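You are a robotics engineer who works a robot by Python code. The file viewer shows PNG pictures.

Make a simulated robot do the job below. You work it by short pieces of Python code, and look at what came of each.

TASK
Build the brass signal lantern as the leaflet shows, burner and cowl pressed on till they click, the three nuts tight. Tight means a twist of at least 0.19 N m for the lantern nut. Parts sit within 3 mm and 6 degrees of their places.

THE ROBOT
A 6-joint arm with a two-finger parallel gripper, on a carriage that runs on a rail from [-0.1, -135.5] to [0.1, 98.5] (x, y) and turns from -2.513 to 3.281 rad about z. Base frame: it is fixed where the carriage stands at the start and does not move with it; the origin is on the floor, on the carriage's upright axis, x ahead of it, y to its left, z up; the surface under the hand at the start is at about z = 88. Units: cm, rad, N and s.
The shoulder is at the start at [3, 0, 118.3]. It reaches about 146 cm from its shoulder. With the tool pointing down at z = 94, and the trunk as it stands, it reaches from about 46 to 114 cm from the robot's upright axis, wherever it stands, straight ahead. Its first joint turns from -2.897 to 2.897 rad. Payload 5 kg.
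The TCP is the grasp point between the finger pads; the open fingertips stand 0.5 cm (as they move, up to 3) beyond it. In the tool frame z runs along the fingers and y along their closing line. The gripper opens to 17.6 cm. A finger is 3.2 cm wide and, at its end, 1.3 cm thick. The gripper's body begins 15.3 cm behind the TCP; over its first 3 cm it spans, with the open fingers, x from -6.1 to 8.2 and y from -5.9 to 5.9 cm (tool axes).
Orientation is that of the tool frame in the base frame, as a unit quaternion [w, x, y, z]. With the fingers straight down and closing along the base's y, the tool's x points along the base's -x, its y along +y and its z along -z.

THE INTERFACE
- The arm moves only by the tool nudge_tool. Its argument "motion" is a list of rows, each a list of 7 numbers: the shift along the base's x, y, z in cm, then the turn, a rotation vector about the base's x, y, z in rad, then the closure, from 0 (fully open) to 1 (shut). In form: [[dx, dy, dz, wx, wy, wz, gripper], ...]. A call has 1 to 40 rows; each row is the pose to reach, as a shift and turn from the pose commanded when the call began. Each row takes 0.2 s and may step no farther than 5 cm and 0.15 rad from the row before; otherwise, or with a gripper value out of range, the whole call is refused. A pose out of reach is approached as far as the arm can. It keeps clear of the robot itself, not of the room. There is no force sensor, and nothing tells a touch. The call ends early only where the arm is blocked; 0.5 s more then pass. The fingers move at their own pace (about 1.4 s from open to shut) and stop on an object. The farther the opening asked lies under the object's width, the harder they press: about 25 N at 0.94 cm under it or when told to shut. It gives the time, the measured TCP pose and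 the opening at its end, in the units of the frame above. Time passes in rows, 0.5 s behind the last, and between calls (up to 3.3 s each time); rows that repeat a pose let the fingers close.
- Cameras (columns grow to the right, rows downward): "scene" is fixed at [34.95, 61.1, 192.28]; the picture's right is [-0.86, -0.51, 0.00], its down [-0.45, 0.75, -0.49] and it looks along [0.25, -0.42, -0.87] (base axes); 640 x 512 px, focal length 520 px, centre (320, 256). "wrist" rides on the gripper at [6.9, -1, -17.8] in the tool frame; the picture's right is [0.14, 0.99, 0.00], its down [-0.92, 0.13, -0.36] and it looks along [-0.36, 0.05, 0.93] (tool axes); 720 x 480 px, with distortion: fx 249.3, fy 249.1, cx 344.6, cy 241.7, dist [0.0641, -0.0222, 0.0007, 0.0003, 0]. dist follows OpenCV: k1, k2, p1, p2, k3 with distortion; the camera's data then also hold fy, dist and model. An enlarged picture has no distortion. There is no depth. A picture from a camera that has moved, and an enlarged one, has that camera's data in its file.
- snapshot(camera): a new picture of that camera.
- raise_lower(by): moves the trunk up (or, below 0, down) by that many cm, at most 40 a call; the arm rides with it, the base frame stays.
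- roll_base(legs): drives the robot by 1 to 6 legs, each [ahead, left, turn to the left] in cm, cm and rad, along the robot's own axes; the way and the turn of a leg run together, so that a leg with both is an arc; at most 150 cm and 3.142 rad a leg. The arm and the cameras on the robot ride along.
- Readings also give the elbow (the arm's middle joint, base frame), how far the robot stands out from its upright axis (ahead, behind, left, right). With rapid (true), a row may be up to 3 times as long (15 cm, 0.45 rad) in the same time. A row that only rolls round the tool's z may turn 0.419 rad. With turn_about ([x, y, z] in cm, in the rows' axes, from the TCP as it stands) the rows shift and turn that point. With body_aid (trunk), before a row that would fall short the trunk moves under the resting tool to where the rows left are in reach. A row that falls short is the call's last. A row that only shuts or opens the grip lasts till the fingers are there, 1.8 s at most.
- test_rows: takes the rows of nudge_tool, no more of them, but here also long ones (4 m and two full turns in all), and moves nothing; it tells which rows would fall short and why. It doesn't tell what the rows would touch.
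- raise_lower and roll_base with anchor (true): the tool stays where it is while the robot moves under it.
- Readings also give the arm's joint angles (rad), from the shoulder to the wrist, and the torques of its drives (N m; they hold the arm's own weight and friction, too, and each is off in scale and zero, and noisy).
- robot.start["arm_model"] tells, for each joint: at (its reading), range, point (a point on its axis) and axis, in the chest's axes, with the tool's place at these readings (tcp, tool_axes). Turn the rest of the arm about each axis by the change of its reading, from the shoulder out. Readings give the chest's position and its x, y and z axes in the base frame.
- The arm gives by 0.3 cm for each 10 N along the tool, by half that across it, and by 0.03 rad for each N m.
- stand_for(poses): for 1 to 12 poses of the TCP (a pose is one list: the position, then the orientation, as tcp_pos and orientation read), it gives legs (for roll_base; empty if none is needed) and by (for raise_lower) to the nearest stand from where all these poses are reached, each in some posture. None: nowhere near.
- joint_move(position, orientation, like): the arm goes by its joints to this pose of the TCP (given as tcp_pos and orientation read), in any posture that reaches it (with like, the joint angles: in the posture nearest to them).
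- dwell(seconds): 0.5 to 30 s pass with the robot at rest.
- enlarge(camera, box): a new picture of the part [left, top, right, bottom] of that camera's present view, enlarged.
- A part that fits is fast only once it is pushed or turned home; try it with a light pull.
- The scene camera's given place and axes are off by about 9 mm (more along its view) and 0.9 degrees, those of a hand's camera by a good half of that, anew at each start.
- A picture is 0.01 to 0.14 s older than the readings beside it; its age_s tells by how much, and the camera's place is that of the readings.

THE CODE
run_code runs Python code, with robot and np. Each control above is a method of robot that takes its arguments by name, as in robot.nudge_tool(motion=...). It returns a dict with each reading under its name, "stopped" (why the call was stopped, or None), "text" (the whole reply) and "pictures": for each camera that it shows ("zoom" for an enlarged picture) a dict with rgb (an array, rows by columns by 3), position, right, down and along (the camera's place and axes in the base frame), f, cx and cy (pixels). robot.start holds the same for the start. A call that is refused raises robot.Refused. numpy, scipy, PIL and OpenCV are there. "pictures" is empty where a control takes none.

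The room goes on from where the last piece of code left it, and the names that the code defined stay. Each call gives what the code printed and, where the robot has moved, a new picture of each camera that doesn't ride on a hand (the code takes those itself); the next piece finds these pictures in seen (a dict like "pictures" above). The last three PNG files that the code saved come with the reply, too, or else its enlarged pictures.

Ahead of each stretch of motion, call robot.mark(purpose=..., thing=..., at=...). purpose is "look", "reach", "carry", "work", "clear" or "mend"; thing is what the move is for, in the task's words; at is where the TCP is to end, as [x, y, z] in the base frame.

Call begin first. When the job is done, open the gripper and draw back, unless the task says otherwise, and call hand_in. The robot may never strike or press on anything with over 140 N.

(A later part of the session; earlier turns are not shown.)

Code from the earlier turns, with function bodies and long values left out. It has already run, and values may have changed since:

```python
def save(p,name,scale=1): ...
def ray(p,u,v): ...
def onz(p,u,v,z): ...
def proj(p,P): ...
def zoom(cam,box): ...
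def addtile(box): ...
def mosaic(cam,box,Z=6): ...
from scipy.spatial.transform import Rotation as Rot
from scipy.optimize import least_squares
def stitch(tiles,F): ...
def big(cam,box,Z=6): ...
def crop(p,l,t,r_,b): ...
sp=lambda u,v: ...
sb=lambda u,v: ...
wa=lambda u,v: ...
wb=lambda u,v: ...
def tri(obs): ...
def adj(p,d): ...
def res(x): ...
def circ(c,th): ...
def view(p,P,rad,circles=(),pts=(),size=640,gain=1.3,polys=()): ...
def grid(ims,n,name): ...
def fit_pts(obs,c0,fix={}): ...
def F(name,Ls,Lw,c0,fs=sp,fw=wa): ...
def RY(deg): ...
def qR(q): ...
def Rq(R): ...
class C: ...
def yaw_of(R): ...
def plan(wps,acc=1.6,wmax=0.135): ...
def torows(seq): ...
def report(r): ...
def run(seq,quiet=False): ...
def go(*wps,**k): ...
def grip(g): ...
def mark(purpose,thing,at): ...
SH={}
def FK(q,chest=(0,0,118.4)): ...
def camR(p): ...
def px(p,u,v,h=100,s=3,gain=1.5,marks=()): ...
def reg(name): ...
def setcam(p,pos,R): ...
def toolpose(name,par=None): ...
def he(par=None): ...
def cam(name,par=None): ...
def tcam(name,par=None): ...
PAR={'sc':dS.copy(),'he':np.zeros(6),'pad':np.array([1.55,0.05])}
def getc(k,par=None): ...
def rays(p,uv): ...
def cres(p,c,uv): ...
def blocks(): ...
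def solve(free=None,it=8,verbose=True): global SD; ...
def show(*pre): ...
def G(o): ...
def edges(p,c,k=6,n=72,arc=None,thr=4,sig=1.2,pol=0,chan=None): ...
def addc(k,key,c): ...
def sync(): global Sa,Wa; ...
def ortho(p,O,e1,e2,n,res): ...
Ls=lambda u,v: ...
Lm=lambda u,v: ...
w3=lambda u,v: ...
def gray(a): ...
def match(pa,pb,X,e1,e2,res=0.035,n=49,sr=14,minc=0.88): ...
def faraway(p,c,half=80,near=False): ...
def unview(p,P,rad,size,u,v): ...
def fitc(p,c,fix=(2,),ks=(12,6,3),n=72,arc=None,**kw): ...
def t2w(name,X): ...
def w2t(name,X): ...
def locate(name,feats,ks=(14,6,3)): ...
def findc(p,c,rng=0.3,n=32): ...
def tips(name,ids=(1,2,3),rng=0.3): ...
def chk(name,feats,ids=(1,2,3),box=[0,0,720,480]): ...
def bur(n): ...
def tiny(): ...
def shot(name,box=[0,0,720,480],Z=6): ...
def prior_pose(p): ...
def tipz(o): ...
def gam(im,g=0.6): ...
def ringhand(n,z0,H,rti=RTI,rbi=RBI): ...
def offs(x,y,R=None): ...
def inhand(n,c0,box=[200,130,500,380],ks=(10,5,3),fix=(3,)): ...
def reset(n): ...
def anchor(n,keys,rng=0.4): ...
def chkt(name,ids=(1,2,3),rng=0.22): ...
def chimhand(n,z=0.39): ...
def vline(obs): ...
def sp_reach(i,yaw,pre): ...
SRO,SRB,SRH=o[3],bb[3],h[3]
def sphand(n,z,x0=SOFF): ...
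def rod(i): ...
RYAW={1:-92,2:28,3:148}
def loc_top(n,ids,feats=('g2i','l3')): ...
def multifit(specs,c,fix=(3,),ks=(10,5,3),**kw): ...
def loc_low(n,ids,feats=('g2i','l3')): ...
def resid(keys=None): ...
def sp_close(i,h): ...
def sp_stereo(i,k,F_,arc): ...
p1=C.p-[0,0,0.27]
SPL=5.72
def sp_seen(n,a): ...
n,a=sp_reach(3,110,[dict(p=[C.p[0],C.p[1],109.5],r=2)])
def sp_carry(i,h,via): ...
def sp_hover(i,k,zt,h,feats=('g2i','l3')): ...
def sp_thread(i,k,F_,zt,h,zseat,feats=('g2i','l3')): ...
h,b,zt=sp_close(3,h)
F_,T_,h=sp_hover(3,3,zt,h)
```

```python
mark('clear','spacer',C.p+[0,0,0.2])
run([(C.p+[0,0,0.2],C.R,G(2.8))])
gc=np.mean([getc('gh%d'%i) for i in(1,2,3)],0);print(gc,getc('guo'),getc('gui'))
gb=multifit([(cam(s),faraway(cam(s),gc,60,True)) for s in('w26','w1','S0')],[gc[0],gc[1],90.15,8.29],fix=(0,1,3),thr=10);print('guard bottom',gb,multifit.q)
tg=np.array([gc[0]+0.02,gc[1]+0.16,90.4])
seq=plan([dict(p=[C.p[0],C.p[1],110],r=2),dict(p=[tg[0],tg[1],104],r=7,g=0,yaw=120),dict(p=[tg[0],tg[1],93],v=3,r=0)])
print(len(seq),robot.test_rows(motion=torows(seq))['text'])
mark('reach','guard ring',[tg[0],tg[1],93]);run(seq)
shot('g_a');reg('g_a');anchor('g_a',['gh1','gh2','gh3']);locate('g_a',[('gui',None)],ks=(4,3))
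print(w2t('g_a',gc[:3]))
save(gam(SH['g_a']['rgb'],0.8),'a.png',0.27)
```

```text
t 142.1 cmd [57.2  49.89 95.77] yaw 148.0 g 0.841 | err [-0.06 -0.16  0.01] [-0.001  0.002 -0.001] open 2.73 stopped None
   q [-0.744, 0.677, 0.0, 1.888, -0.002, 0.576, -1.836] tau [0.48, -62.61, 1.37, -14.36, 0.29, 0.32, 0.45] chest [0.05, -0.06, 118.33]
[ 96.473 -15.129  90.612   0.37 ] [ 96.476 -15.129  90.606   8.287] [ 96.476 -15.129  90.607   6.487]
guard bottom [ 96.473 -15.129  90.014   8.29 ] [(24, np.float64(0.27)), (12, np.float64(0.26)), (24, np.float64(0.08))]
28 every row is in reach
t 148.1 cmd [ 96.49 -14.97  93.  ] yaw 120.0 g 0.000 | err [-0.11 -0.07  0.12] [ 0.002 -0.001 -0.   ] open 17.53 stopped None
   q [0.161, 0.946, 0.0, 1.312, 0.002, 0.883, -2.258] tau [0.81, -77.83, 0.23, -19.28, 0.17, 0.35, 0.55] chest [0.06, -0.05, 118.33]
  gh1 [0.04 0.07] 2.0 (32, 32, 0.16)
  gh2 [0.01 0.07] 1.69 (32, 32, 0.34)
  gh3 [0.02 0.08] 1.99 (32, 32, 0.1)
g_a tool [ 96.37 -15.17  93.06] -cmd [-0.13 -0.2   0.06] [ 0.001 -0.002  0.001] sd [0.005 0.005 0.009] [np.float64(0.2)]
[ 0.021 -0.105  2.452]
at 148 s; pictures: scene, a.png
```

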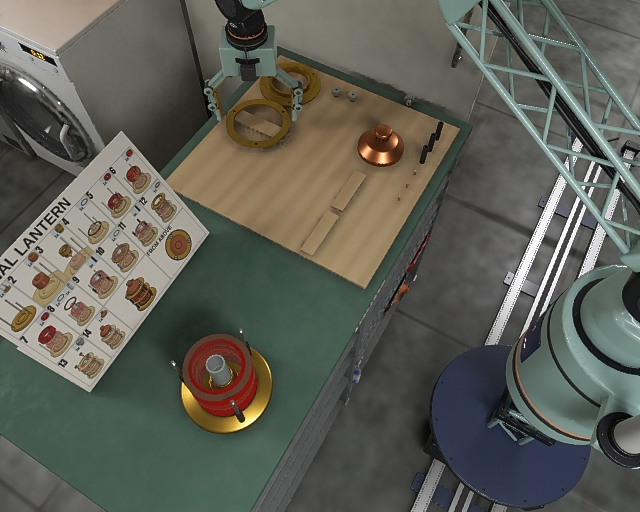

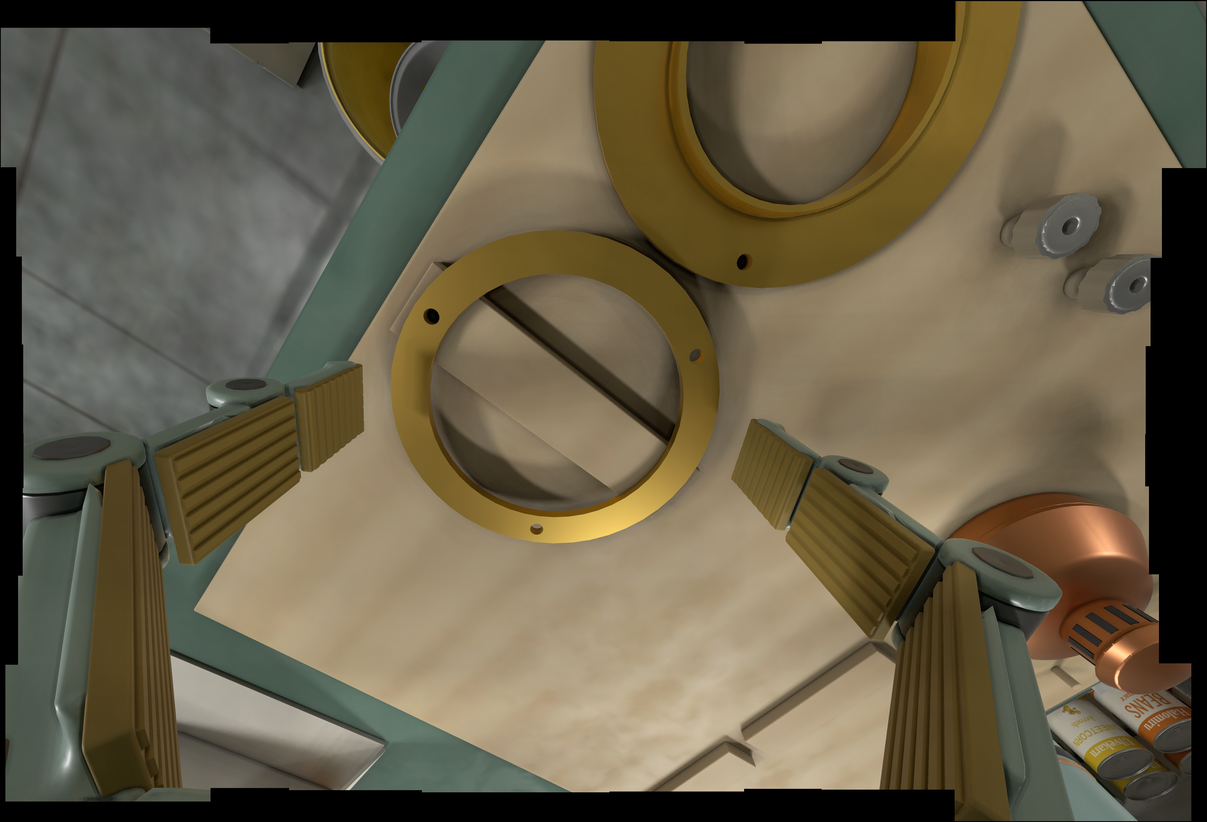

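```python
t,_=toolpose('g_a');tg=C.p+np.r_[gc[:2]-t[:2],90.3-t[2]]
mark('reach','guard ring',tg)
go(dict(p=[tg[0],tg[1],C.p[2]-1],v=1.2,r=0.5),dict(p=tg,v=1.0))
grip(G(15.45))
def holes(n,pred,r=0.371,rin=6.487,rng=0.35):
    """holes (tool frame) ; z from the known triangle size"""
    if n not in SH:shot(n);reg(n)
    p=tcam(n);H=np.array([findc(p,[*X,r],rng)[:3] for X in pred])
    rad=np.linalg.norm(H-H.mean(0),axis=1).mean()
    return H,rad
HW=np.array([getc('gh%d'%i)[:3] for i in(1,2,3)]);HR=np.linalg.norm(HW-HW.mean(0),axis=1).mean();print('hole circle',HR,'rods',[np.linalg.norm(rod(i)[:2]-np.mean([rod(j) for j in(1,2,3)],0)[:2]) for i in(1,2,3)])
def holes3(n,pred,HR,r=0.371,rng=0.35):
    H,rad=holes(n,pred,r,rng=rng);p=tcam(n)
    H=p['position']+(H-p['position'])*HR/rad
    print(' holes',H.round(3).tolist(),'centre',H.mean(0).round(3),'sides',[round(np.linalg.norm(H[i]-H[i-1]),3) for i in range(3)]);return H
shot('g_b');reg('g_b')
H=holes3('g_b',[w2t('g_b',X) for X in HW],HR)
grid([gam(view(tcam('g_b'),H.mean(0),10,[[*x,0.371] for x in H],size=600),0.8)],1,'a.png')
```

```text
t 149.3 cmd [ 96.6  -14.93  90.24] yaw 120.0 g 0.000 | err [-0.17 -0.08 -0.02] [ 0.002 -0.001 -0.   ] open 17.53 stopped None
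   q [0.161, 0.974, 0.0, 1.314, 0.002, 0.852, -2.258] tau [1.35, -80.01, 1.58, -19.28, 0.22, 0.44, 0.42] chest [0.06, -0.05, 118.33]
t 150.1 cmd [ 96.6  -14.93  90.24] yaw 120.0 g 0.122 | err [-0.18 -0.1   0.02] [-0. -0. -0.] open 16.56 stopped None
   q [0.159, 0.974, 0.0, 1.314, 0.0, 0.853, -2.255] tau [-0.03, -78.24, 1.24, -18.61, 0.48, 0.57, 0.51] chest [0.06, -0.05, 118.33]
hole circle 7.397872270915819 rods [np.float64(7.393065804327604), np.float64(7.396179600402977), np.float64(7.393834110671328)]
 holes [[3.716, -6.404, -0.359], [3.667, 6.406, -0.361], [-7.408, -0.047, -0.36]] centre [-0.009 -0.015 -0.36 ] sides [np.float64(12.812), np.float64(12.81), np.float64(12.818)]
at 150 s; pictures: scene, a.png
```

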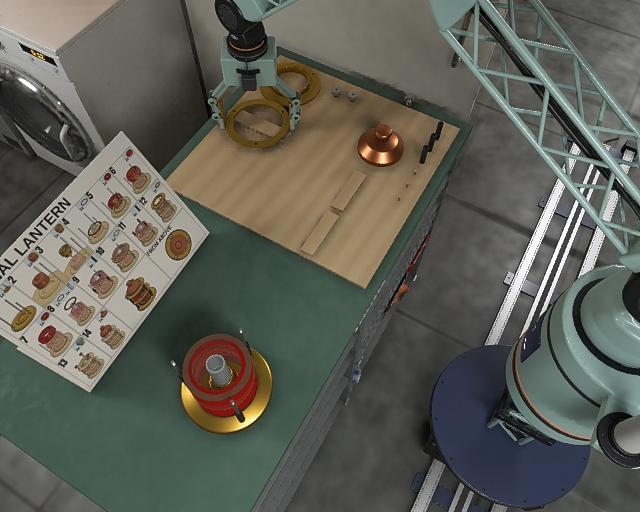

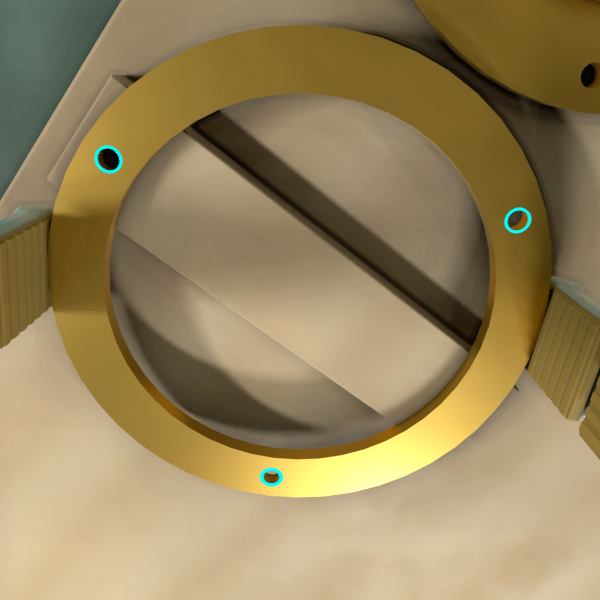

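```python
def RODS(): return np.array([rod(i) for i in(1,2,3)])
def align(Hw):
    """yaw (deg) and shift that bring world points Hw on the rods (nearest)"""
    Rd=RODS();idx=[np.argmin(np.linalg.norm(Rd[:,:2]-h[:2],axis=1)) for h in Hw];Rd=Rd[idx]
    a=Hw[:,:2]-Hw[:,:2].mean(0);b=Rd[:,:2]-Rd[:,:2].mean(0)
    th=np.arctan2((a[:,0]*b[:,1]-a[:,1]*b[:,0]).sum(),(a*b).sum())
    return np.degrees(th),Rd[:,:2].mean(0)-Hw[:,:2].mean(0),(Hw-Rd).round(3).tolist()
ctr=RODS().mean(0)
th,sh,_=align(ctr+RY(148).apply(H));yw=148+th+0.1;print(yw)
tg=np.array([ctr[0]+0.03,ctr[1]+0.1,ctr[2]+0.55+H[0,2]+0.6])-offs(*H.mean(0)[:2],RY(yw))
mark('carry','guard ring',tg)
go(dict(p=[C.p[0],C.p[1],92],v=1.2,r=0),dict(p=[C.p[0],C.p[1],102],r=5,v=3.5),dict(p=[76,17,108],r=10,yaw=140,v=4),dict(p=[tg[0],tg[1],107.5],r=2,yaw=yw,v=4),dict(p=tg,v=1.5),acc=1.0)
def pose3(n,H,r=0.371,rng=0.35):
    """6-dof fit of the hole triangle in the tool frame"""
    p=tcam(n);U=np.array([proj(p,findc(p,[*X,r],rng)[:3])[0] for X in H]);c=H.mean(0)
    f=lambda x:Rot.from_rotvec(x[3:]).apply(H-c)+c+x[:3]
    s=least_squares(lambda x:np.r_[(proj(p,f(x))-U).ravel()/0.3,x[:3]/0.3,x[3:]/0.05],np.zeros(6));print(' change in hand',s.x.round(3),np.abs(s.fun[:6]).max().round(1));return f(s.x)
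loc_top('g_c',())
H2=pose3('g_c',H);Hw=np.array([t2w('g_c',x) for x in H2]);print(align(Hw))
grid([gam(view(cam('g_c'),ctr,10,[[*x,0.371] for x in Hw]+[getc('cht'),getc('g2i')],size=700),0.8)],1,'a.png')
```

```text
148.4635364122238
t 156.0 cmd [ 64.26  45.5  104.16] yaw 148.5 g 0.122 | err [-0.06 -0.26 -0.02] [-0.    -0.    -0.001] open 16.56 stopped None
   q [-0.637, 0.611, 0.0, 1.785, 0.002, 0.745, -1.955] tau [-0.08, -64.19, 0.58, -17.74, 0.14, 0.24, 0.61] chest [0.06, -0.05, 118.33]
  cht [-0.06 -0.03] 1.99 (32, 32, 0.43)
g_c tool [ 64.22  45.3  104.07] -cmd [-0.04 -0.2  -0.09] [ 0.    -0.    -0.001] sd [0.005 0.004 0.011] [np.float64(0.5), np.float64(0.4), np.float64(0.2)]
 change in hand [-0.001  0.     0.007 -0.     0.001 -0.   ] 0.0
(np.float64(-0.0477783120447936), array([0.011, 0.096]), [[-0.015, -0.091, 1.058], [-0.001, -0.101, 1.059], [-0.017, -0.094, 1.047]])
at 156 s; pictures: scene, a.png
```

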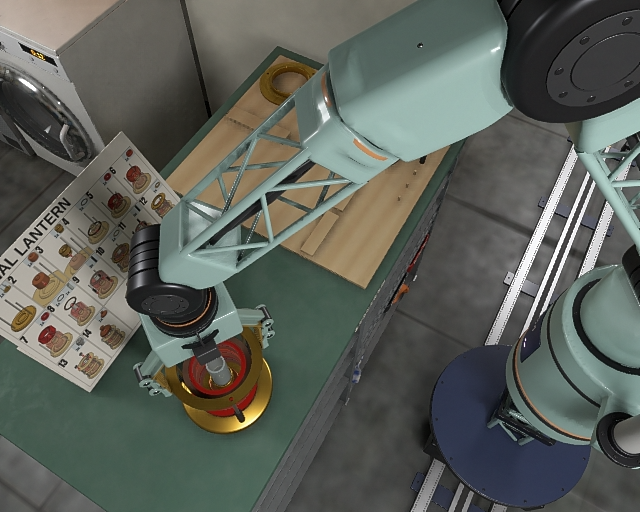

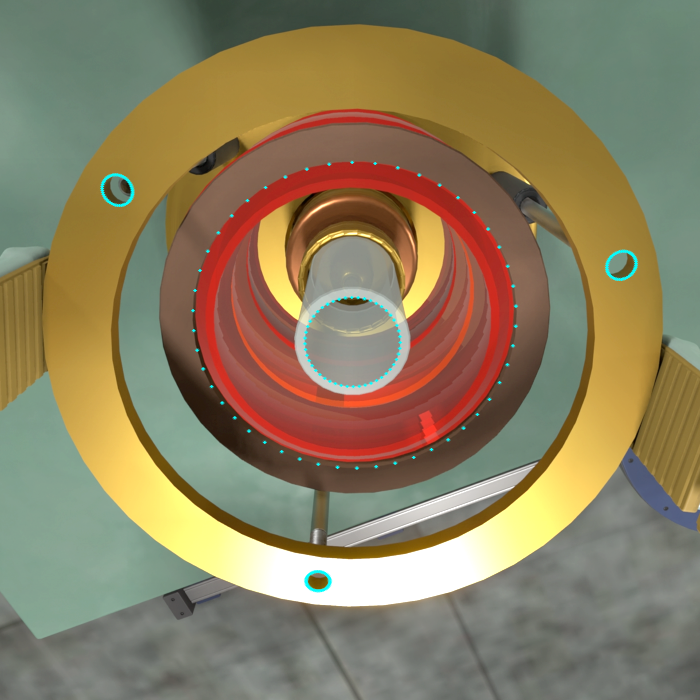

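```python
tg=C.p+[0.01,0.09,-1.3]
mark('carry','guard ring',tg)
go(dict(p=[tg[0],tg[1],C.p[2]-0.3],v=0.6,r=0.2),dict(p=tg,v=0.35))
loc_top('g_d',(1,2,3))
Hw=np.array([t2w('g_d',x) for x in H2]);print(align(Hw))
gi=fitc(tcam('g_d'),[*H2.mean(0),6.487],fix=(3,),ks=(5,3));print(gi,fitc.q)
grid([gam(view(cam('g_d'),x,1.2,[[*x,0.371]],size=300),0.8) for x in Hw],3,'a.png')
```

```text
t 157.0 cmd [ 64.27  45.59 102.86] yaw 148.5 g 0.122 | err [-0.02 -0.11 -0.05] [-0.001  0.002 -0.001] open 16.56 stopped None
   q [-0.637, 0.625, 0.0, 1.791, 0.002, 0.728, -1.955] tau [0.58, -66.37, 0.35, -18.56, 0.43, 0.41, 0.38] chest [0.07, -0.04, 118.33]
  cht [-0.02 -0.05] 2.0 (32, 32, 0.18)
 tip 1 [-0.016 -0.002] 1.99 (32, 32, 0.19)
 tip 2 [-0.02  -0.014] 2.0 (32, 32, 0.37)
 tip 3 [ 0.011 -0.008] 1.59 (32, 32, 0.1)
g_d tool [ 64.29  45.36 102.86] -cmd [ 0.03 -0.23 -0.  ] [-0.001  0.002 -0.001] sd [0.003 0.003 0.008] [np.float64(0.6), np.float64(0.4), np.float64(0.3)]
(np.float64(-0.055719888888076115), array([-0.065,  0.035]), [[0.061, -0.029, -0.173], [0.076, -0.04, -0.141], [0.058, -0.034, -0.156]])
[-0.008 -0.012 -0.353  6.487] (71, 69, 0.29)
at 157 s; pictures: scene, a.png
```

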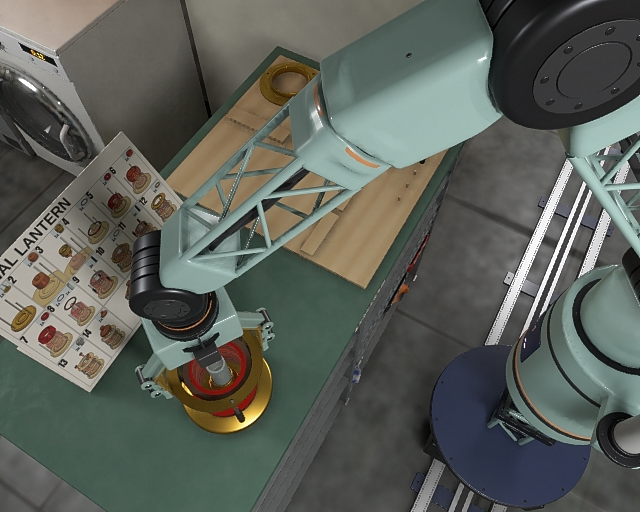

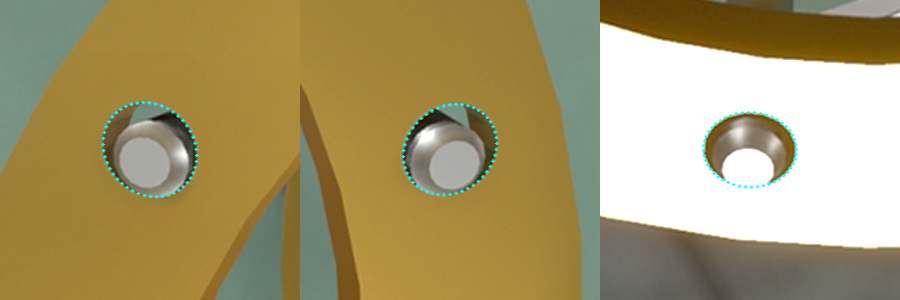

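```python
tg=C.p+[-0.05,0.03,-7.26]
mark('carry','guard ring',tg)
go(dict(p=[tg[0],tg[1],C.p[2]-1],v=0.8,r=0.5),dict(p=tg+[0,0,1.0],v=1.2,r=0),dict(p=tg,v=0.5),acc=0.8)
loc_top('g_e',(1,2,3))
gi=fitc(tcam('g_e'),gi,fix=(3,),ks=(5,3),arc=[(-180,180)]);print(gi,fitc.q,t2w('g_e',gi[:3]))
go_=fitc(tcam('g_e'),[*gi[:3],8.287],fix=(3,),ks=(5,3));print(go_,fitc.q,t2w('g_e',go_[:3]))
grid([gam(view(cam('g_e'),[*ctr[:2],98],12,[[*t2w('g_e',H2.mean(0)),8.287]],size=700),0.8)],1,'a.png')
```

```text
t 159.2 cmd [64.22 45.62 95.6 ] yaw 148.5 g 0.122 | err [-0.04 -0.25  0.06] [-0.    -0.    -0.001] open 16.56 stopped None
   q [-0.639, 0.707, 0.0, 1.824, 0.0, 0.613, -1.951] tau [0.51, -66.77, 1.2, -16.53, 0.32, 0.46, 0.41] chest [0.07, -0.04, 118.33]
  cht [-0.01 -0.08] 2.0 (32, 32, 0.51)
 tip 1 [-0.013 -0.007] 1.83 (32, 31, 0.4)
 tip 2 [-0.018  0.001] 1.32 (31, 30, 0.51)
 tip 3 [-0.016 -0.006] 2.0 (32, 32, 0.15)
g_e tool [64.29 45.42 95.63] -cmd [ 0.08 -0.2   0.03] [-0.001  0.001 -0.002] sd [0.004 0.004 0.003] [np.float64(0.9), np.float64(0.7), np.float64(0.4)]
[-0.008 -0.015 -0.353  6.487] (51, 45, 0.34) [64.295 45.433 95.984]
[-0.009 -0.01  -0.351  8.287] (55, 49, 0.36) [64.291 45.43  95.982]
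at 159 s; pictures: scene, a.png
```

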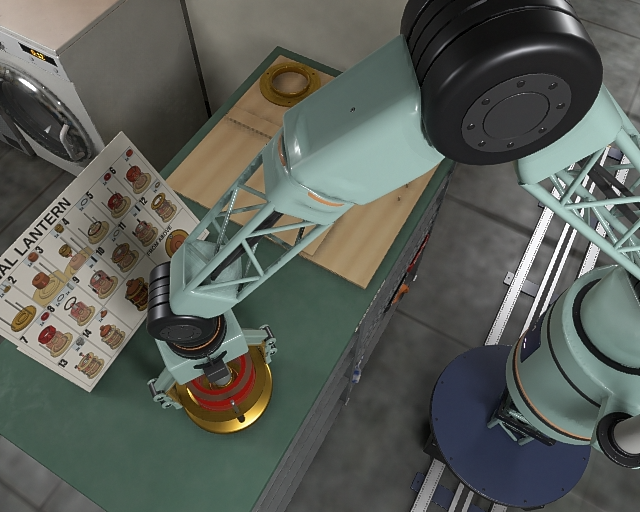

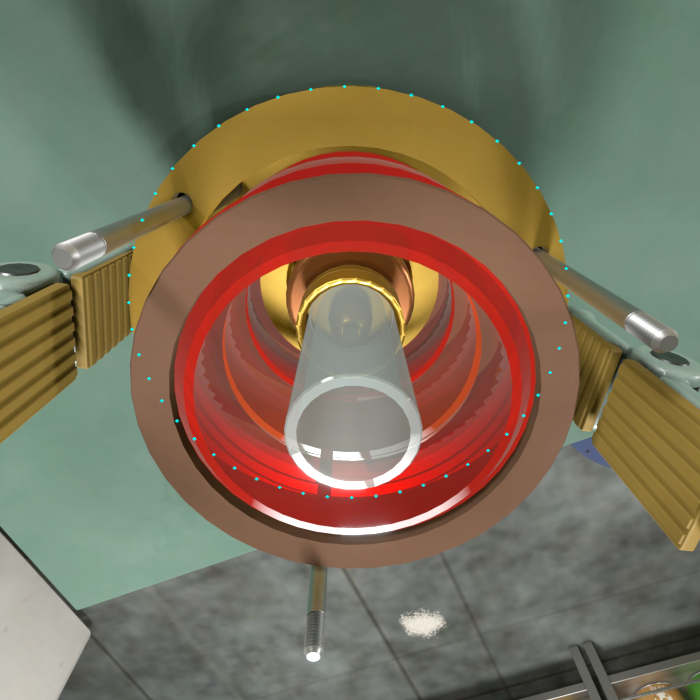

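```python
p1=C.p+[-0.04,0,-0.12];mark('carry','guard ring',p1)
run([(p1,C.R,C.g),(p1,C.R,C.g),(p1,C.R,0.0)])
loc_top('g_f',(1,2,3))
go_=fitc(tcam('g_f'),go_,fix=(3,),ks=(8,5,3));GU=t2w('g_f',go_[:3]);print(go_,fitc.q,GU)
assert abs(GU[2]-95.9)<0.25
n,a=sp_reach(2,110,[dict(p=[C.p[0],C.p[1],108],r=2.5)])
h=sp_seen(n,a)
grid([gam(view(tcam(n),a[:3]+[0,0,2],5,[h],size=400),0.6)],1,'a.png')
```

```text
t 160.1 cmd [64.18 45.62 95.48] yaw 148.5 g 0.000 | err [-0.02 -0.11  0.05] [-0.    -0.    -0.001] open 17.61 stopped None
   q [-0.641, 0.707, 0.0, 1.826, 0.0, 0.611, -1.95] tau [0.38, -64.13, 1.39, -15.44, 0.27, 0.53, 0.47] chest [0.06, -0.05, 118.33]
  cht [ 0.01 -0.01] 2.0 (32, 32, 0.4)
 tip 1 [-0.011 -0.007] 1.77 (32, 31, 0.5)
 tip 2 [-0.019  0.002] 1.36 (31, 29, 0.52)
 tip 3 [-0.017 -0.009] 2.0 (32, 32, 0.06)
g_f tool [64.17 45.47 95.55] -cmd [-0.   -0.14  0.07] [-0.    -0.    -0.003] sd [0.004 0.004 0.003] [np.float64(0.9), np.float64(0.7), np.float64(0.4)]
[-0.021  0.005 -0.271  8.287] (55, 49, 0.55) [64.154 45.482 95.822]
t 165.7 cmd [ 54.12 -25.06  95.05] yaw 110.0 g 0.830 | err [-0.06 -0.04  0.05] [-0.     0.003  0.006] open 2.94 stopped None
   q [0.457, 0.546, 0.0, 2.267, -0.005, 0.33, -2.375] tau [1.41, -51.28, 1.04, -9.31, 0.23, 0.43, 0.48] chest [0.07, -0.04, 118.33]
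pred [ 0.89  -0.024  0.529] seen [ 0.983 -0.151  0.529  0.376] 1.95 (28, 25, 0.56)
[ 0.96  -0.164  0.529  0.358] (35, 34, 0.21)
at 166 s; pictures: scene, a.png
```

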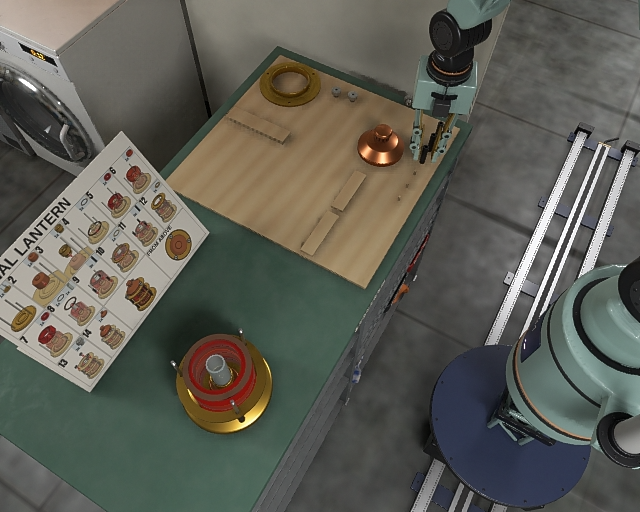

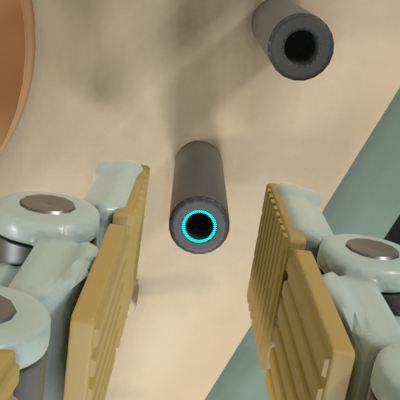

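```python
h,b,zt=sp_close(2,h)
sp_carry(3,h,[dict(p=[55,15,112.5],r=10,yaw=130)])
F_,T_,h=sp_hover(2,3,zt,h)
```

```text
t 166.4 cmd [ 54.27 -25.01  95.05] yaw 110.0 g 0.977 | err [-0.09 -0.    0.06] [-0.002  0.001  0.006] open 1.33 stopped None
   q [0.454, 0.548, 0.0, 2.265, -0.007, 0.332, -2.37] tau [0.74, -51.57, 0.94, -9.44, 0.27, 0.38, 0.47] chest [0.06, -0.05, 118.33]
zt 0.5008357076050629
 hole [ 0.997 -0.042  0.501  0.358] (26, 25, 0.13) outer [ 1.017 -0.036] (38, 35, 0.28) foot [0.911 0.033 6.401 0.712] (30, 30, 0.14)
 r outer [ 1.005 -0.039  0.501  0.683] (35, 33, 0.17)
 r hole [ 0.996 -0.041  0.501  0.359] (51, 51, 0.17)
t 171.6 cmd [ 57.08  49.91 110.09] yaw 148.0 g 0.977 | err [-0.05 -0.22  0.11] [-0.001 -0.002 -0.001] open 1.33 stopped None
   q [-0.745, 0.52, 0.0, 1.808, -0.003, 0.813, -1.834] tau [1.4, -57.79, 1.31, -18.02, 0.3, 0.73, 0.54] chest [0.07, -0.04, 118.33]
  cht [0.04 0.  ] 2.0 (32, 32, 0.28)
 tip 1 [-0.003  0.002] 1.01 (27, 26, 0.61)
 tip 2 [-0.011 -0.01 ] 1.71 (32, 32, 0.32)
sp2_c tool [ 57.06  49.72 110.21] -cmd [-0.02 -0.19  0.12] [-0.001 -0.002 -0.002] sd [0.009 0.01  0.015] [np.float64(0.4), np.float64(0.2), np.float64(0.2)]
 hole [ 0.984 -0.036  0.501  0.358] (23, 22, 0.34) outer [ 1.009 -0.032] (38, 36, 0.24) foot [0.901 0.029 6.401 0.712] (30, 30, 0.16)
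foot-rod [-0.051 -0.144  0.643] top-rod [-0.037 -0.091  6.343] [0.987 0.016 6.101 0.695]
at 172 s; pictures: scene, a.png
```

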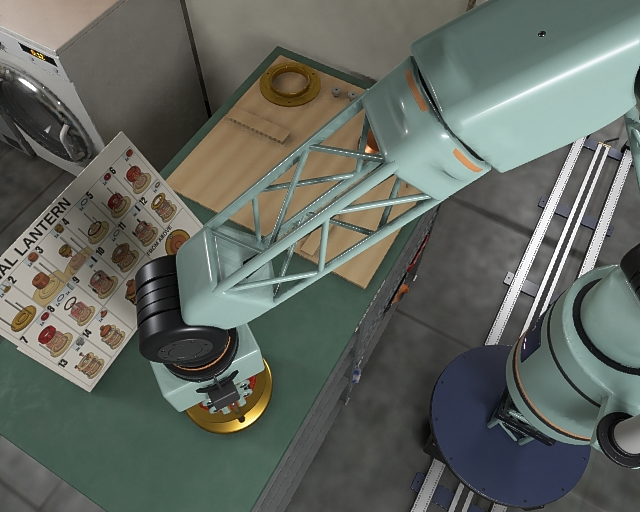

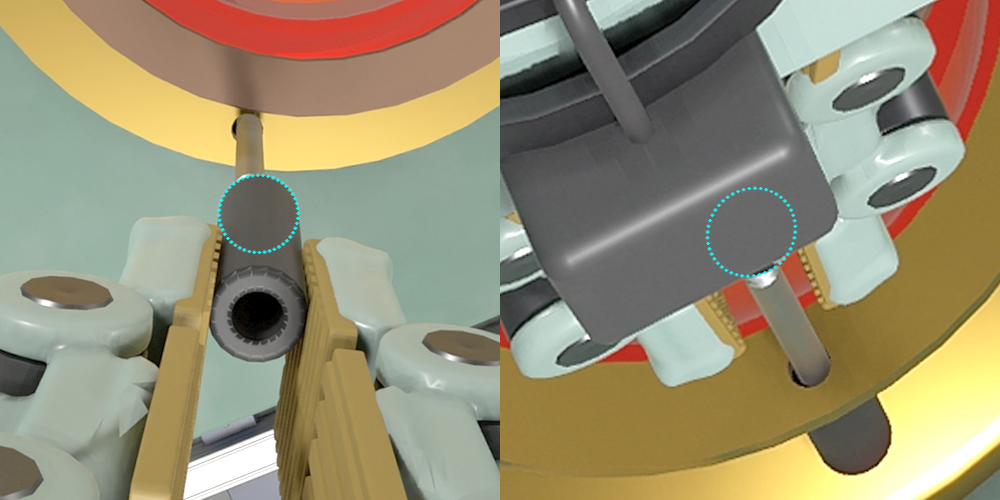

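```python
top=sp_thread(2,3,F_,zt,h,95.95)
grid([gam(view(cam('sp2_e'),rod(3)-[0,0,2],4,[[*top,0.69]],size=500),0.6)],1,'a.png')
```

```text
t 172.6 cmd [ 57.13  50.05 108.85] yaw 148.0 g 0.977 | err [-0.04 -0.14  0.09] [-0.002 -0.001 -0.001] open 1.33 stopped None
   q [-0.745, 0.534, 0.0, 1.812, -0.003, 0.796, -1.834] tau [0.86, -59.61, 0.95, -18.52, 0.24, 0.4, 0.43] chest [0.06, -0.05, 118.33]
  cht [ 0.   -0.04] 2.0 (32, 32, 0.18)
 tip 1 [-0.001 -0.016] 1.06 (29, 27, 0.49)
 tip 2 [-0.002 -0.001] 1.69 (32, 32, 0.27)
sp2_d tool [ 57.19  49.9  108.91] -cmd [ 0.06 -0.16  0.06] [-0.002 -0.002 -0.002] sd [0.008 0.009 0.014] [np.float64(0.5), np.float64(0.3), np.float64(0.2)]
 hole [ 0.985 -0.037  0.501  0.358] (22, 22, 0.35) outer [ 1.008 -0.033] (38, 35, 0.25) foot [0.902 0.032 6.401 0.712] (30, 30, 0.25)
top-rod [0.095 0.088 5.041]
t 174.3 cmd [ 57.06  49.99 102.01] yaw 148.0 g 0.977 | err [-0.02 -0.1   0.07] [-0.001 -0.004 -0.001] open 1.33 stopped None
   q [-0.749, 0.604, 0.0, 1.862, -0.007, 0.675, -1.827] tau [0.37, -60.32, 1.01, -16.79, 0.6, 0.67, 0.19] chest [0.07, -0.04, 118.33]
 tip 3 [-0.002  0.022] 2.0 (32, 32, 0.15)
sp2_e tool [ 57.04  49.88 102.09] -cmd [-0.02 -0.11  0.08] [-0.003 -0.004 -0.003] sd [0.004 0.006 0.011] [np.float64(0.4), np.float64(0.4)]
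spacer top [ 57.896  49.386 101.591]
at 174 s; pictures: scene, a.png
```

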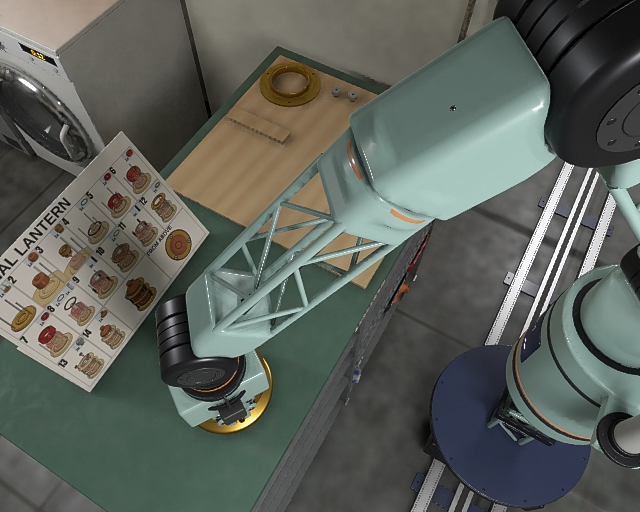

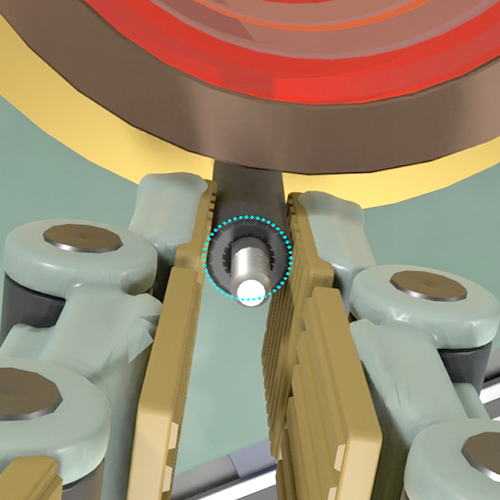

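```python
mark('clear','spacer',C.p)
grip(G(2.8))
shot('sp2_f',[250,130,450,330]);reg('sp2_f');PAR['T:sp2_f']=PAR['T:sp2_e']+np.r_[SH['sp2_e']['prior'][0]-SH['sp2_f']['prior'][0],0,0,0]
im=gam(view(cam('sp2_f'),rod(3)-[0,0,2],4,[[*top,0.69]],size=400),0.6)
n,a=sp_reach(1,28,[dict(p=[C.p[0],C.p[1],109.5],r=2)])
h=sp_seen(n,a)
grid([im,gam(view(tcam(n),a[:3]+[0,0,2],5,[h],size=400),0.6)],2,'a.png')
```

```text
t 175.1 cmd [ 57.06  49.99 102.01] yaw 148.0 g 0.841 | err [-0.03 -0.11  0.07] [-0.001 -0.004 -0.001] open 2.83 stopped None
   q [-0.747, 0.604, 0.0, 1.862, -0.005, 0.675, -1.831] tau [0.53, -60.12, 1.04, -16.33, 0.36, 0.39, 0.52] chest [0.06, -0.05, 118.33]
t 180.9 cmd [ 55.22 -29.96  95.05] yaw 28.0 g 0.830 | err [ 0.12 -0.11 -0.2 ] [-0.     0.002 -0.002] open 2.91 stopped None
   q [0.522, 0.572, 0.0, 2.197, -0.003, 0.372, -1.005] tau [1.16, -54.48, 1.94, -10.43, 0.17, 0.5, 0.52] chest [0.07, -0.06, 118.33]
pred [0.894 0.095 0.33 ] seen [ 0.954 -0.12   0.33   0.376] 1.81 (23, 20, 0.56)
[ 0.923 -0.116  0.33   0.358] (35, 35, 0.2)
at 181 s; pictures: scene, a.png
```

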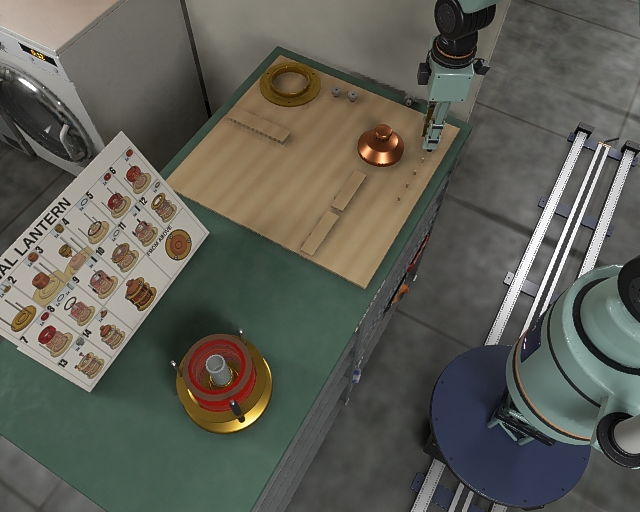

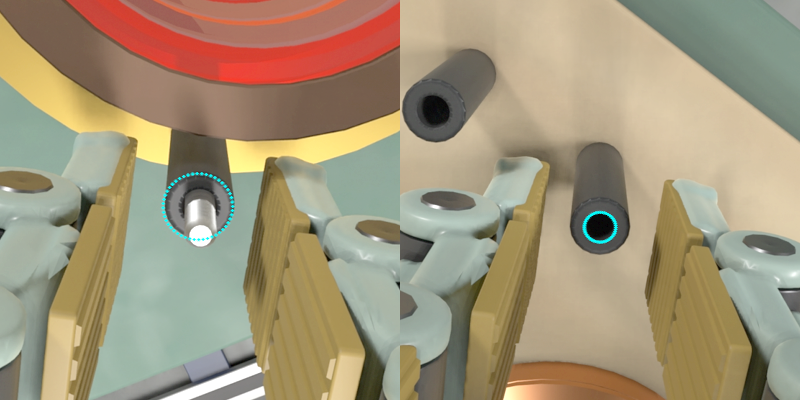

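```python
h,b,zt=sp_close(1,h)
sp_carry(2,h,[dict(p=[62,15,112.5],r=10)])
F_,T_,h=sp_hover(1,2,zt,h)
Fs=sp_stereo(1,2,F_+[0,0,0.1],[(130,220)])-[0,0,0.1]
```

```text
t 181.6 cmd [ 55.27 -30.06  95.05] yaw 28.0 g 0.977 | err [ 0.06 -0.03 -0.1 ] [-0.002 -0.    -0.002] open 1.29 stopped None
   q [0.522, 0.572, 0.0, 2.197, -0.003, 0.37, -1.007] tau [0.62, -55.13, 1.12, -10.09, 0.38, 0.32, 0.48] chest [0.06, -0.05, 118.33]
zt 0.3816385455967293
 hole [ 0.86  -0.028  0.382  0.358] (29, 27, 0.43) outer [ 0.888 -0.024] (43, 40, 0.32) foot [0.764 0.005 6.282 0.712] (30, 30, 0.16)
 r outer [ 0.882 -0.024  0.382  0.688] (42, 41, 0.23)
 r hole [ 0.86  -0.026  0.382  0.36 ] (53, 51, 0.28)
t 187.1 cmd [ 71.5   49.43 109.97] yaw 28.0 g 0.977 | err [-0.02 -0.24  0.06] [-0.002 -0.    -0.002] open 1.29 stopped None
   q [-0.625, 0.66, 0.0, 1.529, -0.002, 0.953, 0.138] tau [0.64, -65.29, 1.22, -19.9, 0.2, 0.4, 0.56] chest [0.05, -0.05, 118.33]
  cht [-0.02  0.05] 2.0 (32, 32, 0.38)
 tip 1 [ 0.005 -0.03 ] 1.43 (30, 29, 0.41)
 tip 3 [-0.02  0.  ] 2.0 (32, 32, 0.05)
sp1_c tool [ 71.48  49.17 109.92] -cmd [-0.02 -0.26 -0.05] [-0.002 -0.001 -0.002] sd [0.009 0.01  0.015] [np.float64(0.8), np.float64(0.3), np.float64(0.2)]
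 hole [ 0.851 -0.031  0.382  0.358] (18, 17, 0.2) outer [ 0.883 -0.035] (39, 37, 0.2) foot [0.734 0.02  6.282 0.712] (28, 28, 0.53)
foot-rod [ 0.004 -0.124  0.475] top-rod [-0.008 -0.159  6.175] [0.822 0.006 5.982 0.695]
stereo foot [ 0.027 -0.103  0.472] [(27, np.float64(0.41)), (12, np.float64(0.08))] [0.793 0.014 6.085]
at 187 s; pictures: scene, a.png
```

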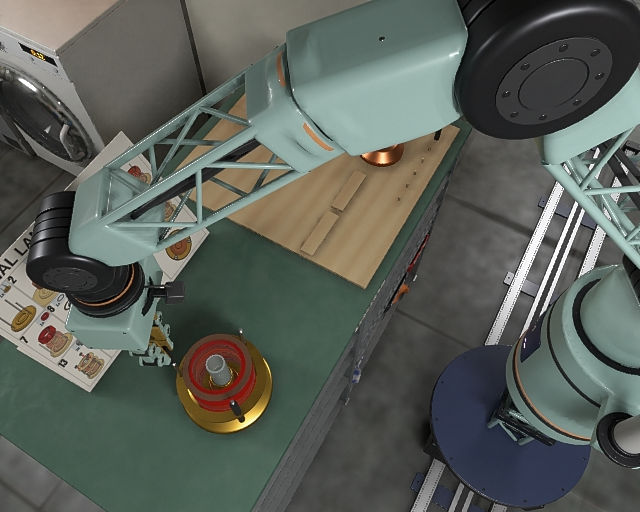

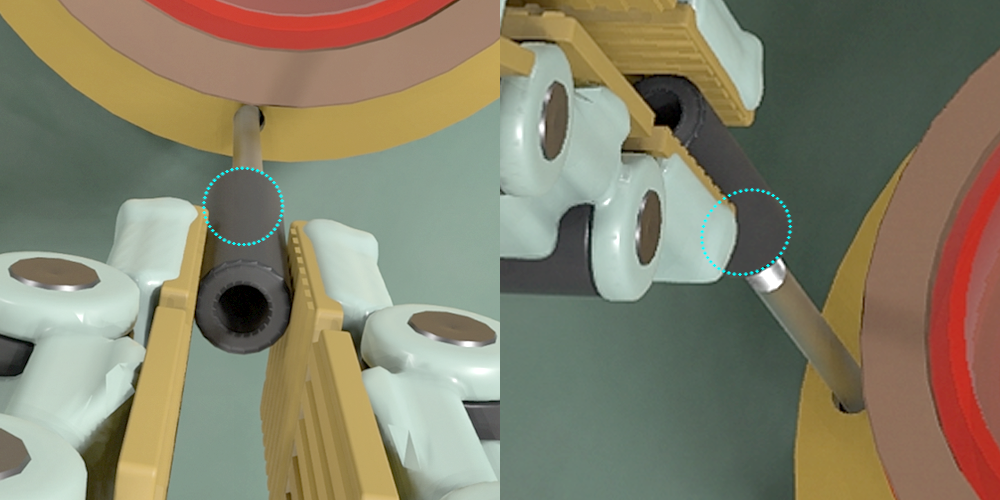

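```python
top=sp_thread(1,2,(F_+Fs)/2,zt,h,95.98)
assert top[2]<101.85
mark('clear','spacer',C.p)
grip(G(2.8))
n,a=sp_reach(0,-92,[dict(p=[C.p[0],C.p[1],109.5],r=2)])
h=sp_seen(n,a)
grid([gam(view(cam('sp1_e'),rod(2)-[0,0,2],4,[[*top,0.69]],size=400),0.6),gam(view(tcam(n),a[:3]+[0,0,2],5,[h],size=400),0.6)],2,'a.png')
save(gam(SH[n]['rgb'],0.8),'b.png',0.25)
```

```text
t 188.0 cmd [ 71.48  49.54 108.94] yaw 28.0 g 0.977 | err [-0.02 -0.18  0.12] [-0.002 -0.    -0.002] open 1.29 stopped None
   q [-0.625, 0.668, 0.0, 1.536, -0.002, 0.937, 0.14] tau [0.87, -65.25, 1.19, -19.87, 0.28, 0.52, 0.5] chest [0.05, -0.05, 118.33]
  cht [0.03 0.02] 2.0 (32, 32, 0.25)
 tip 1 [-0.002 -0.026] 1.38 (30, 28, 0.45)
 tip 3 [-0.007  0.006] 2.0 (32, 32, 0.04)
sp1_d tool [ 71.43  49.3  109.01] -cmd [-0.05 -0.24  0.07] [-0.001 -0.001 -0.003] sd [0.008 0.009 0.014] [np.float64(0.7), np.float64(0.2), np.float64(0.3)]
 hole [ 0.854 -0.03   0.382  0.358] (21, 20, 0.22) outer [ 0.883 -0.035] (39, 37, 0.21) foot [0.733 0.015 6.282 0.712] (30, 29, 0.59)
top-rod [-0.058 -0.025  5.265]
t 189.8 cmd [ 71.52  49.56 101.91] yaw 28.0 g 0.977 | err [-0.11 -0.31  0.06] [-0.002  0.001 -0.002] open 1.29 stopped None
   q [-0.627, 0.731, 0.0, 1.581, -0.002, 0.831, 0.14] tau [-2.02, -67.24, 0.91, -18.25, 0.74, 0.35, 0.46] chest [0.06, -0.07, 118.33]
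 tip 2 [-0.011 -0.039] 1.52 (29, 28, 0.37)
sp1_e tool [ 71.45  49.36 102.01] -cmd [-0.07 -0.2   0.1 ] [-0.002  0.001 -0.002] sd [0.004 0.006 0.011] [np.float64(0.5), np.float64(0.4)]
spacer top [ 70.708  48.937 101.633]
t 190.5 cmd [ 71.52  49.56 101.91] yaw 28.0 g 0.841 | err [-0.2 -0.  -0.1] [-0.002 -0.     0.   ] open 2.84 stopped None
   q [-0.628, 0.731, 0.0, 1.581, -0.003, 0.831, 0.141] tau [0.39, -68.76, 0.9, -18.1, 0.41, 0.41, 0.58] chest [0.06, -0.05, 118.33]
t 196.6 cmd [ 54.38 -35.78  95.05] yaw -92.0 g 0.830 | err [-0.06 -0.09 -0.02] [ 0.003 -0.     0.001] open 2.91 stopped None
   q [0.611, 0.59, 0.0, 2.142, 0.003, 0.41, 0.991] tau [0.33, -54.61, 0.39, -12.05, 0.15, 0.39, 0.55] chest [0.05, -0.04, 118.33]
pred [0.954 0.005 0.489] seen [0.918 0.049 0.489 0.376] 1.88 (22, 16, 0.24)
[0.894 0.048 0.489 0.358] (33, 32, 0.16)
at 197 s; pictures: scene, a.png, b.png
```

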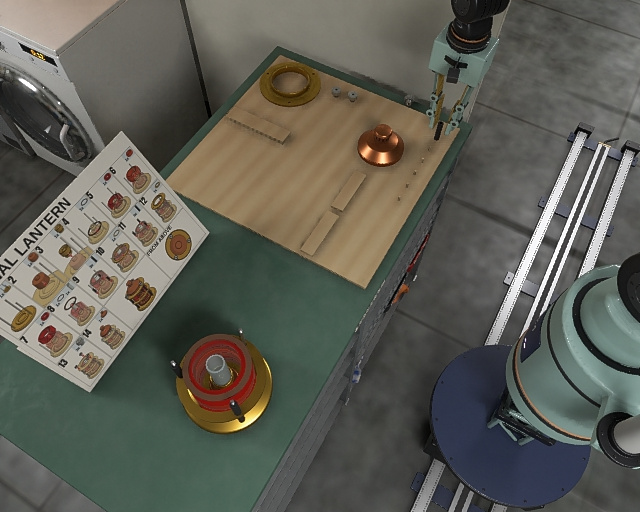

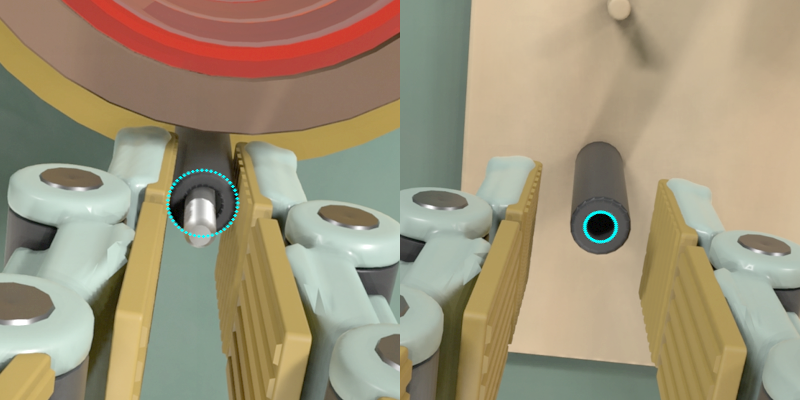

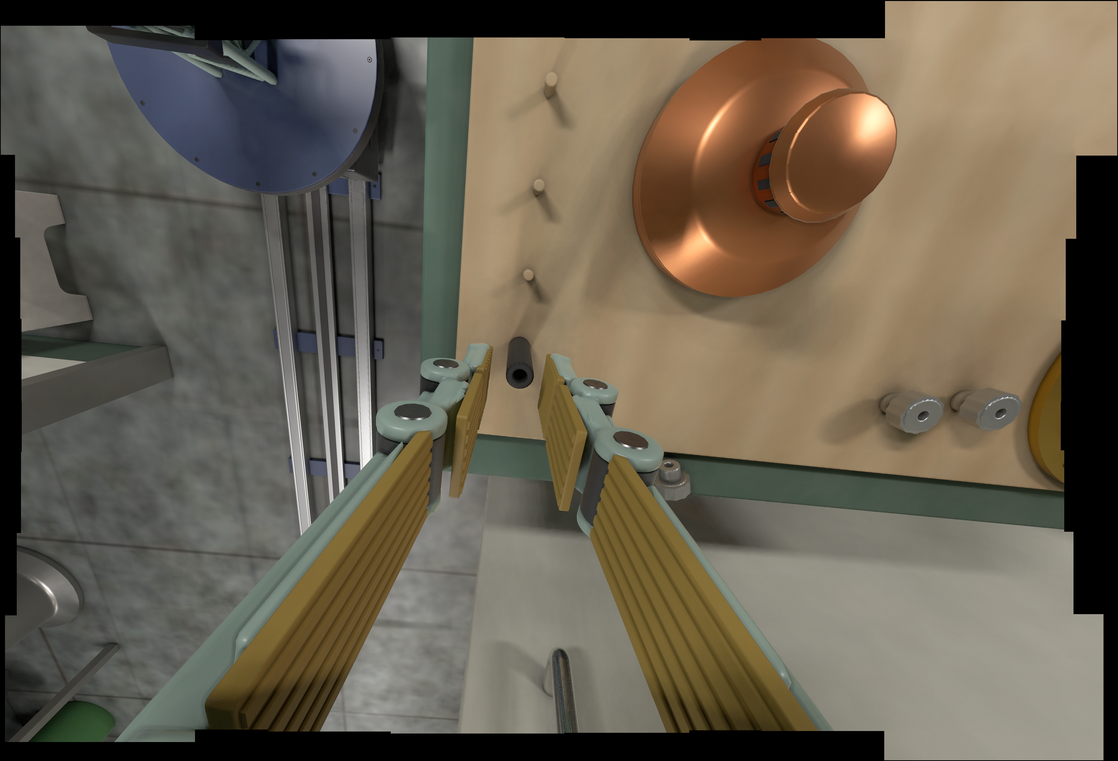

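```python
h,b,zt=sp_close(0,h)
sp_carry(1,h,[dict(p=[58,15,112.5],r=10)])
F_,T_,h=sp_hover(0,1,zt,h)
Fs=sp_stereo(0,1,F_+[0,0,0.1],[(95,200)])-[0,0,0.1]
```

```text
t 197.5 cmd [ 54.38 -35.78  95.05] yaw -92.0 g 0.977 | err [-0.05 -0.1  -0.02] [ 0.003 -0.     0.004] open 1.38 stopped None
   q [0.611, 0.59, 0.0, 2.143, 0.002, 0.41, 0.993] tau [0.89, -55.5, 1.01, -11.95, 0.28, 0.46, 0.65] chest [0.06, -0.05, 118.33]
zt 0.4824096861316889
 hole [ 0.897 -0.036  0.482  0.358] (30, 28, 0.21) outer [ 0.926 -0.036] (39, 39, 0.26) foot [0.802 0.032 6.382 0.712] (29, 29, 0.14)
 r outer [ 0.918 -0.036  0.482  0.687] (40, 40, 0.2)
 r hole [ 0.897 -0.036  0.482  0.358] (57, 52, 0.21)
t 202.5 cmd [ 63.99  37.23 110.07] yaw -92.0 g 0.977 | err [-0.02 -0.02  0.06] [ 0.003 -0.     0.001] open 1.38 stopped None
   q [-0.546, 0.494, 0.0, 1.857, 0.002, 0.791, 2.15] tau [0.34, -56.39, 1.32, -18.2, 0.32, 0.49, 0.49] chest [0.06, -0.05, 118.33]
  cht [0.06 0.03] 1.98 (32, 32, 0.22)
 tip 2 [ 0.003 -0.004] 1.9 (32, 32, 0.3)
 tip 3 [-0.007 -0.004] 2.0 (32, 32, 0.16)
sp0_c tool [ 63.94  37.15 110.17] -cmd [-0.05 -0.08  0.1 ] [ 0.001  0.    -0.   ] sd [0.011 0.008 0.015] [np.float64(0.8), np.float64(0.4), np.float64(0.2)]
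 hole [ 0.883 -0.037  0.482  0.358] (14, 14, 0.19) outer [ 0.924 -0.043] (41, 40, 0.28) foot [0.797 0.03  6.382 0.712] (30, 30, 0.22)
foot-rod [0.001 0.015 0.626] top-rod [-0.051  0.008  6.326] [0.884 0.017 6.082 0.695]
stereo foot [ 0.005 -0.002  0.67 ] [(30, np.float64(0.16)), (19, np.float64(0.25))] [0.866 0.021 6.138]
at 202 s; pictures: scene, a.png
```

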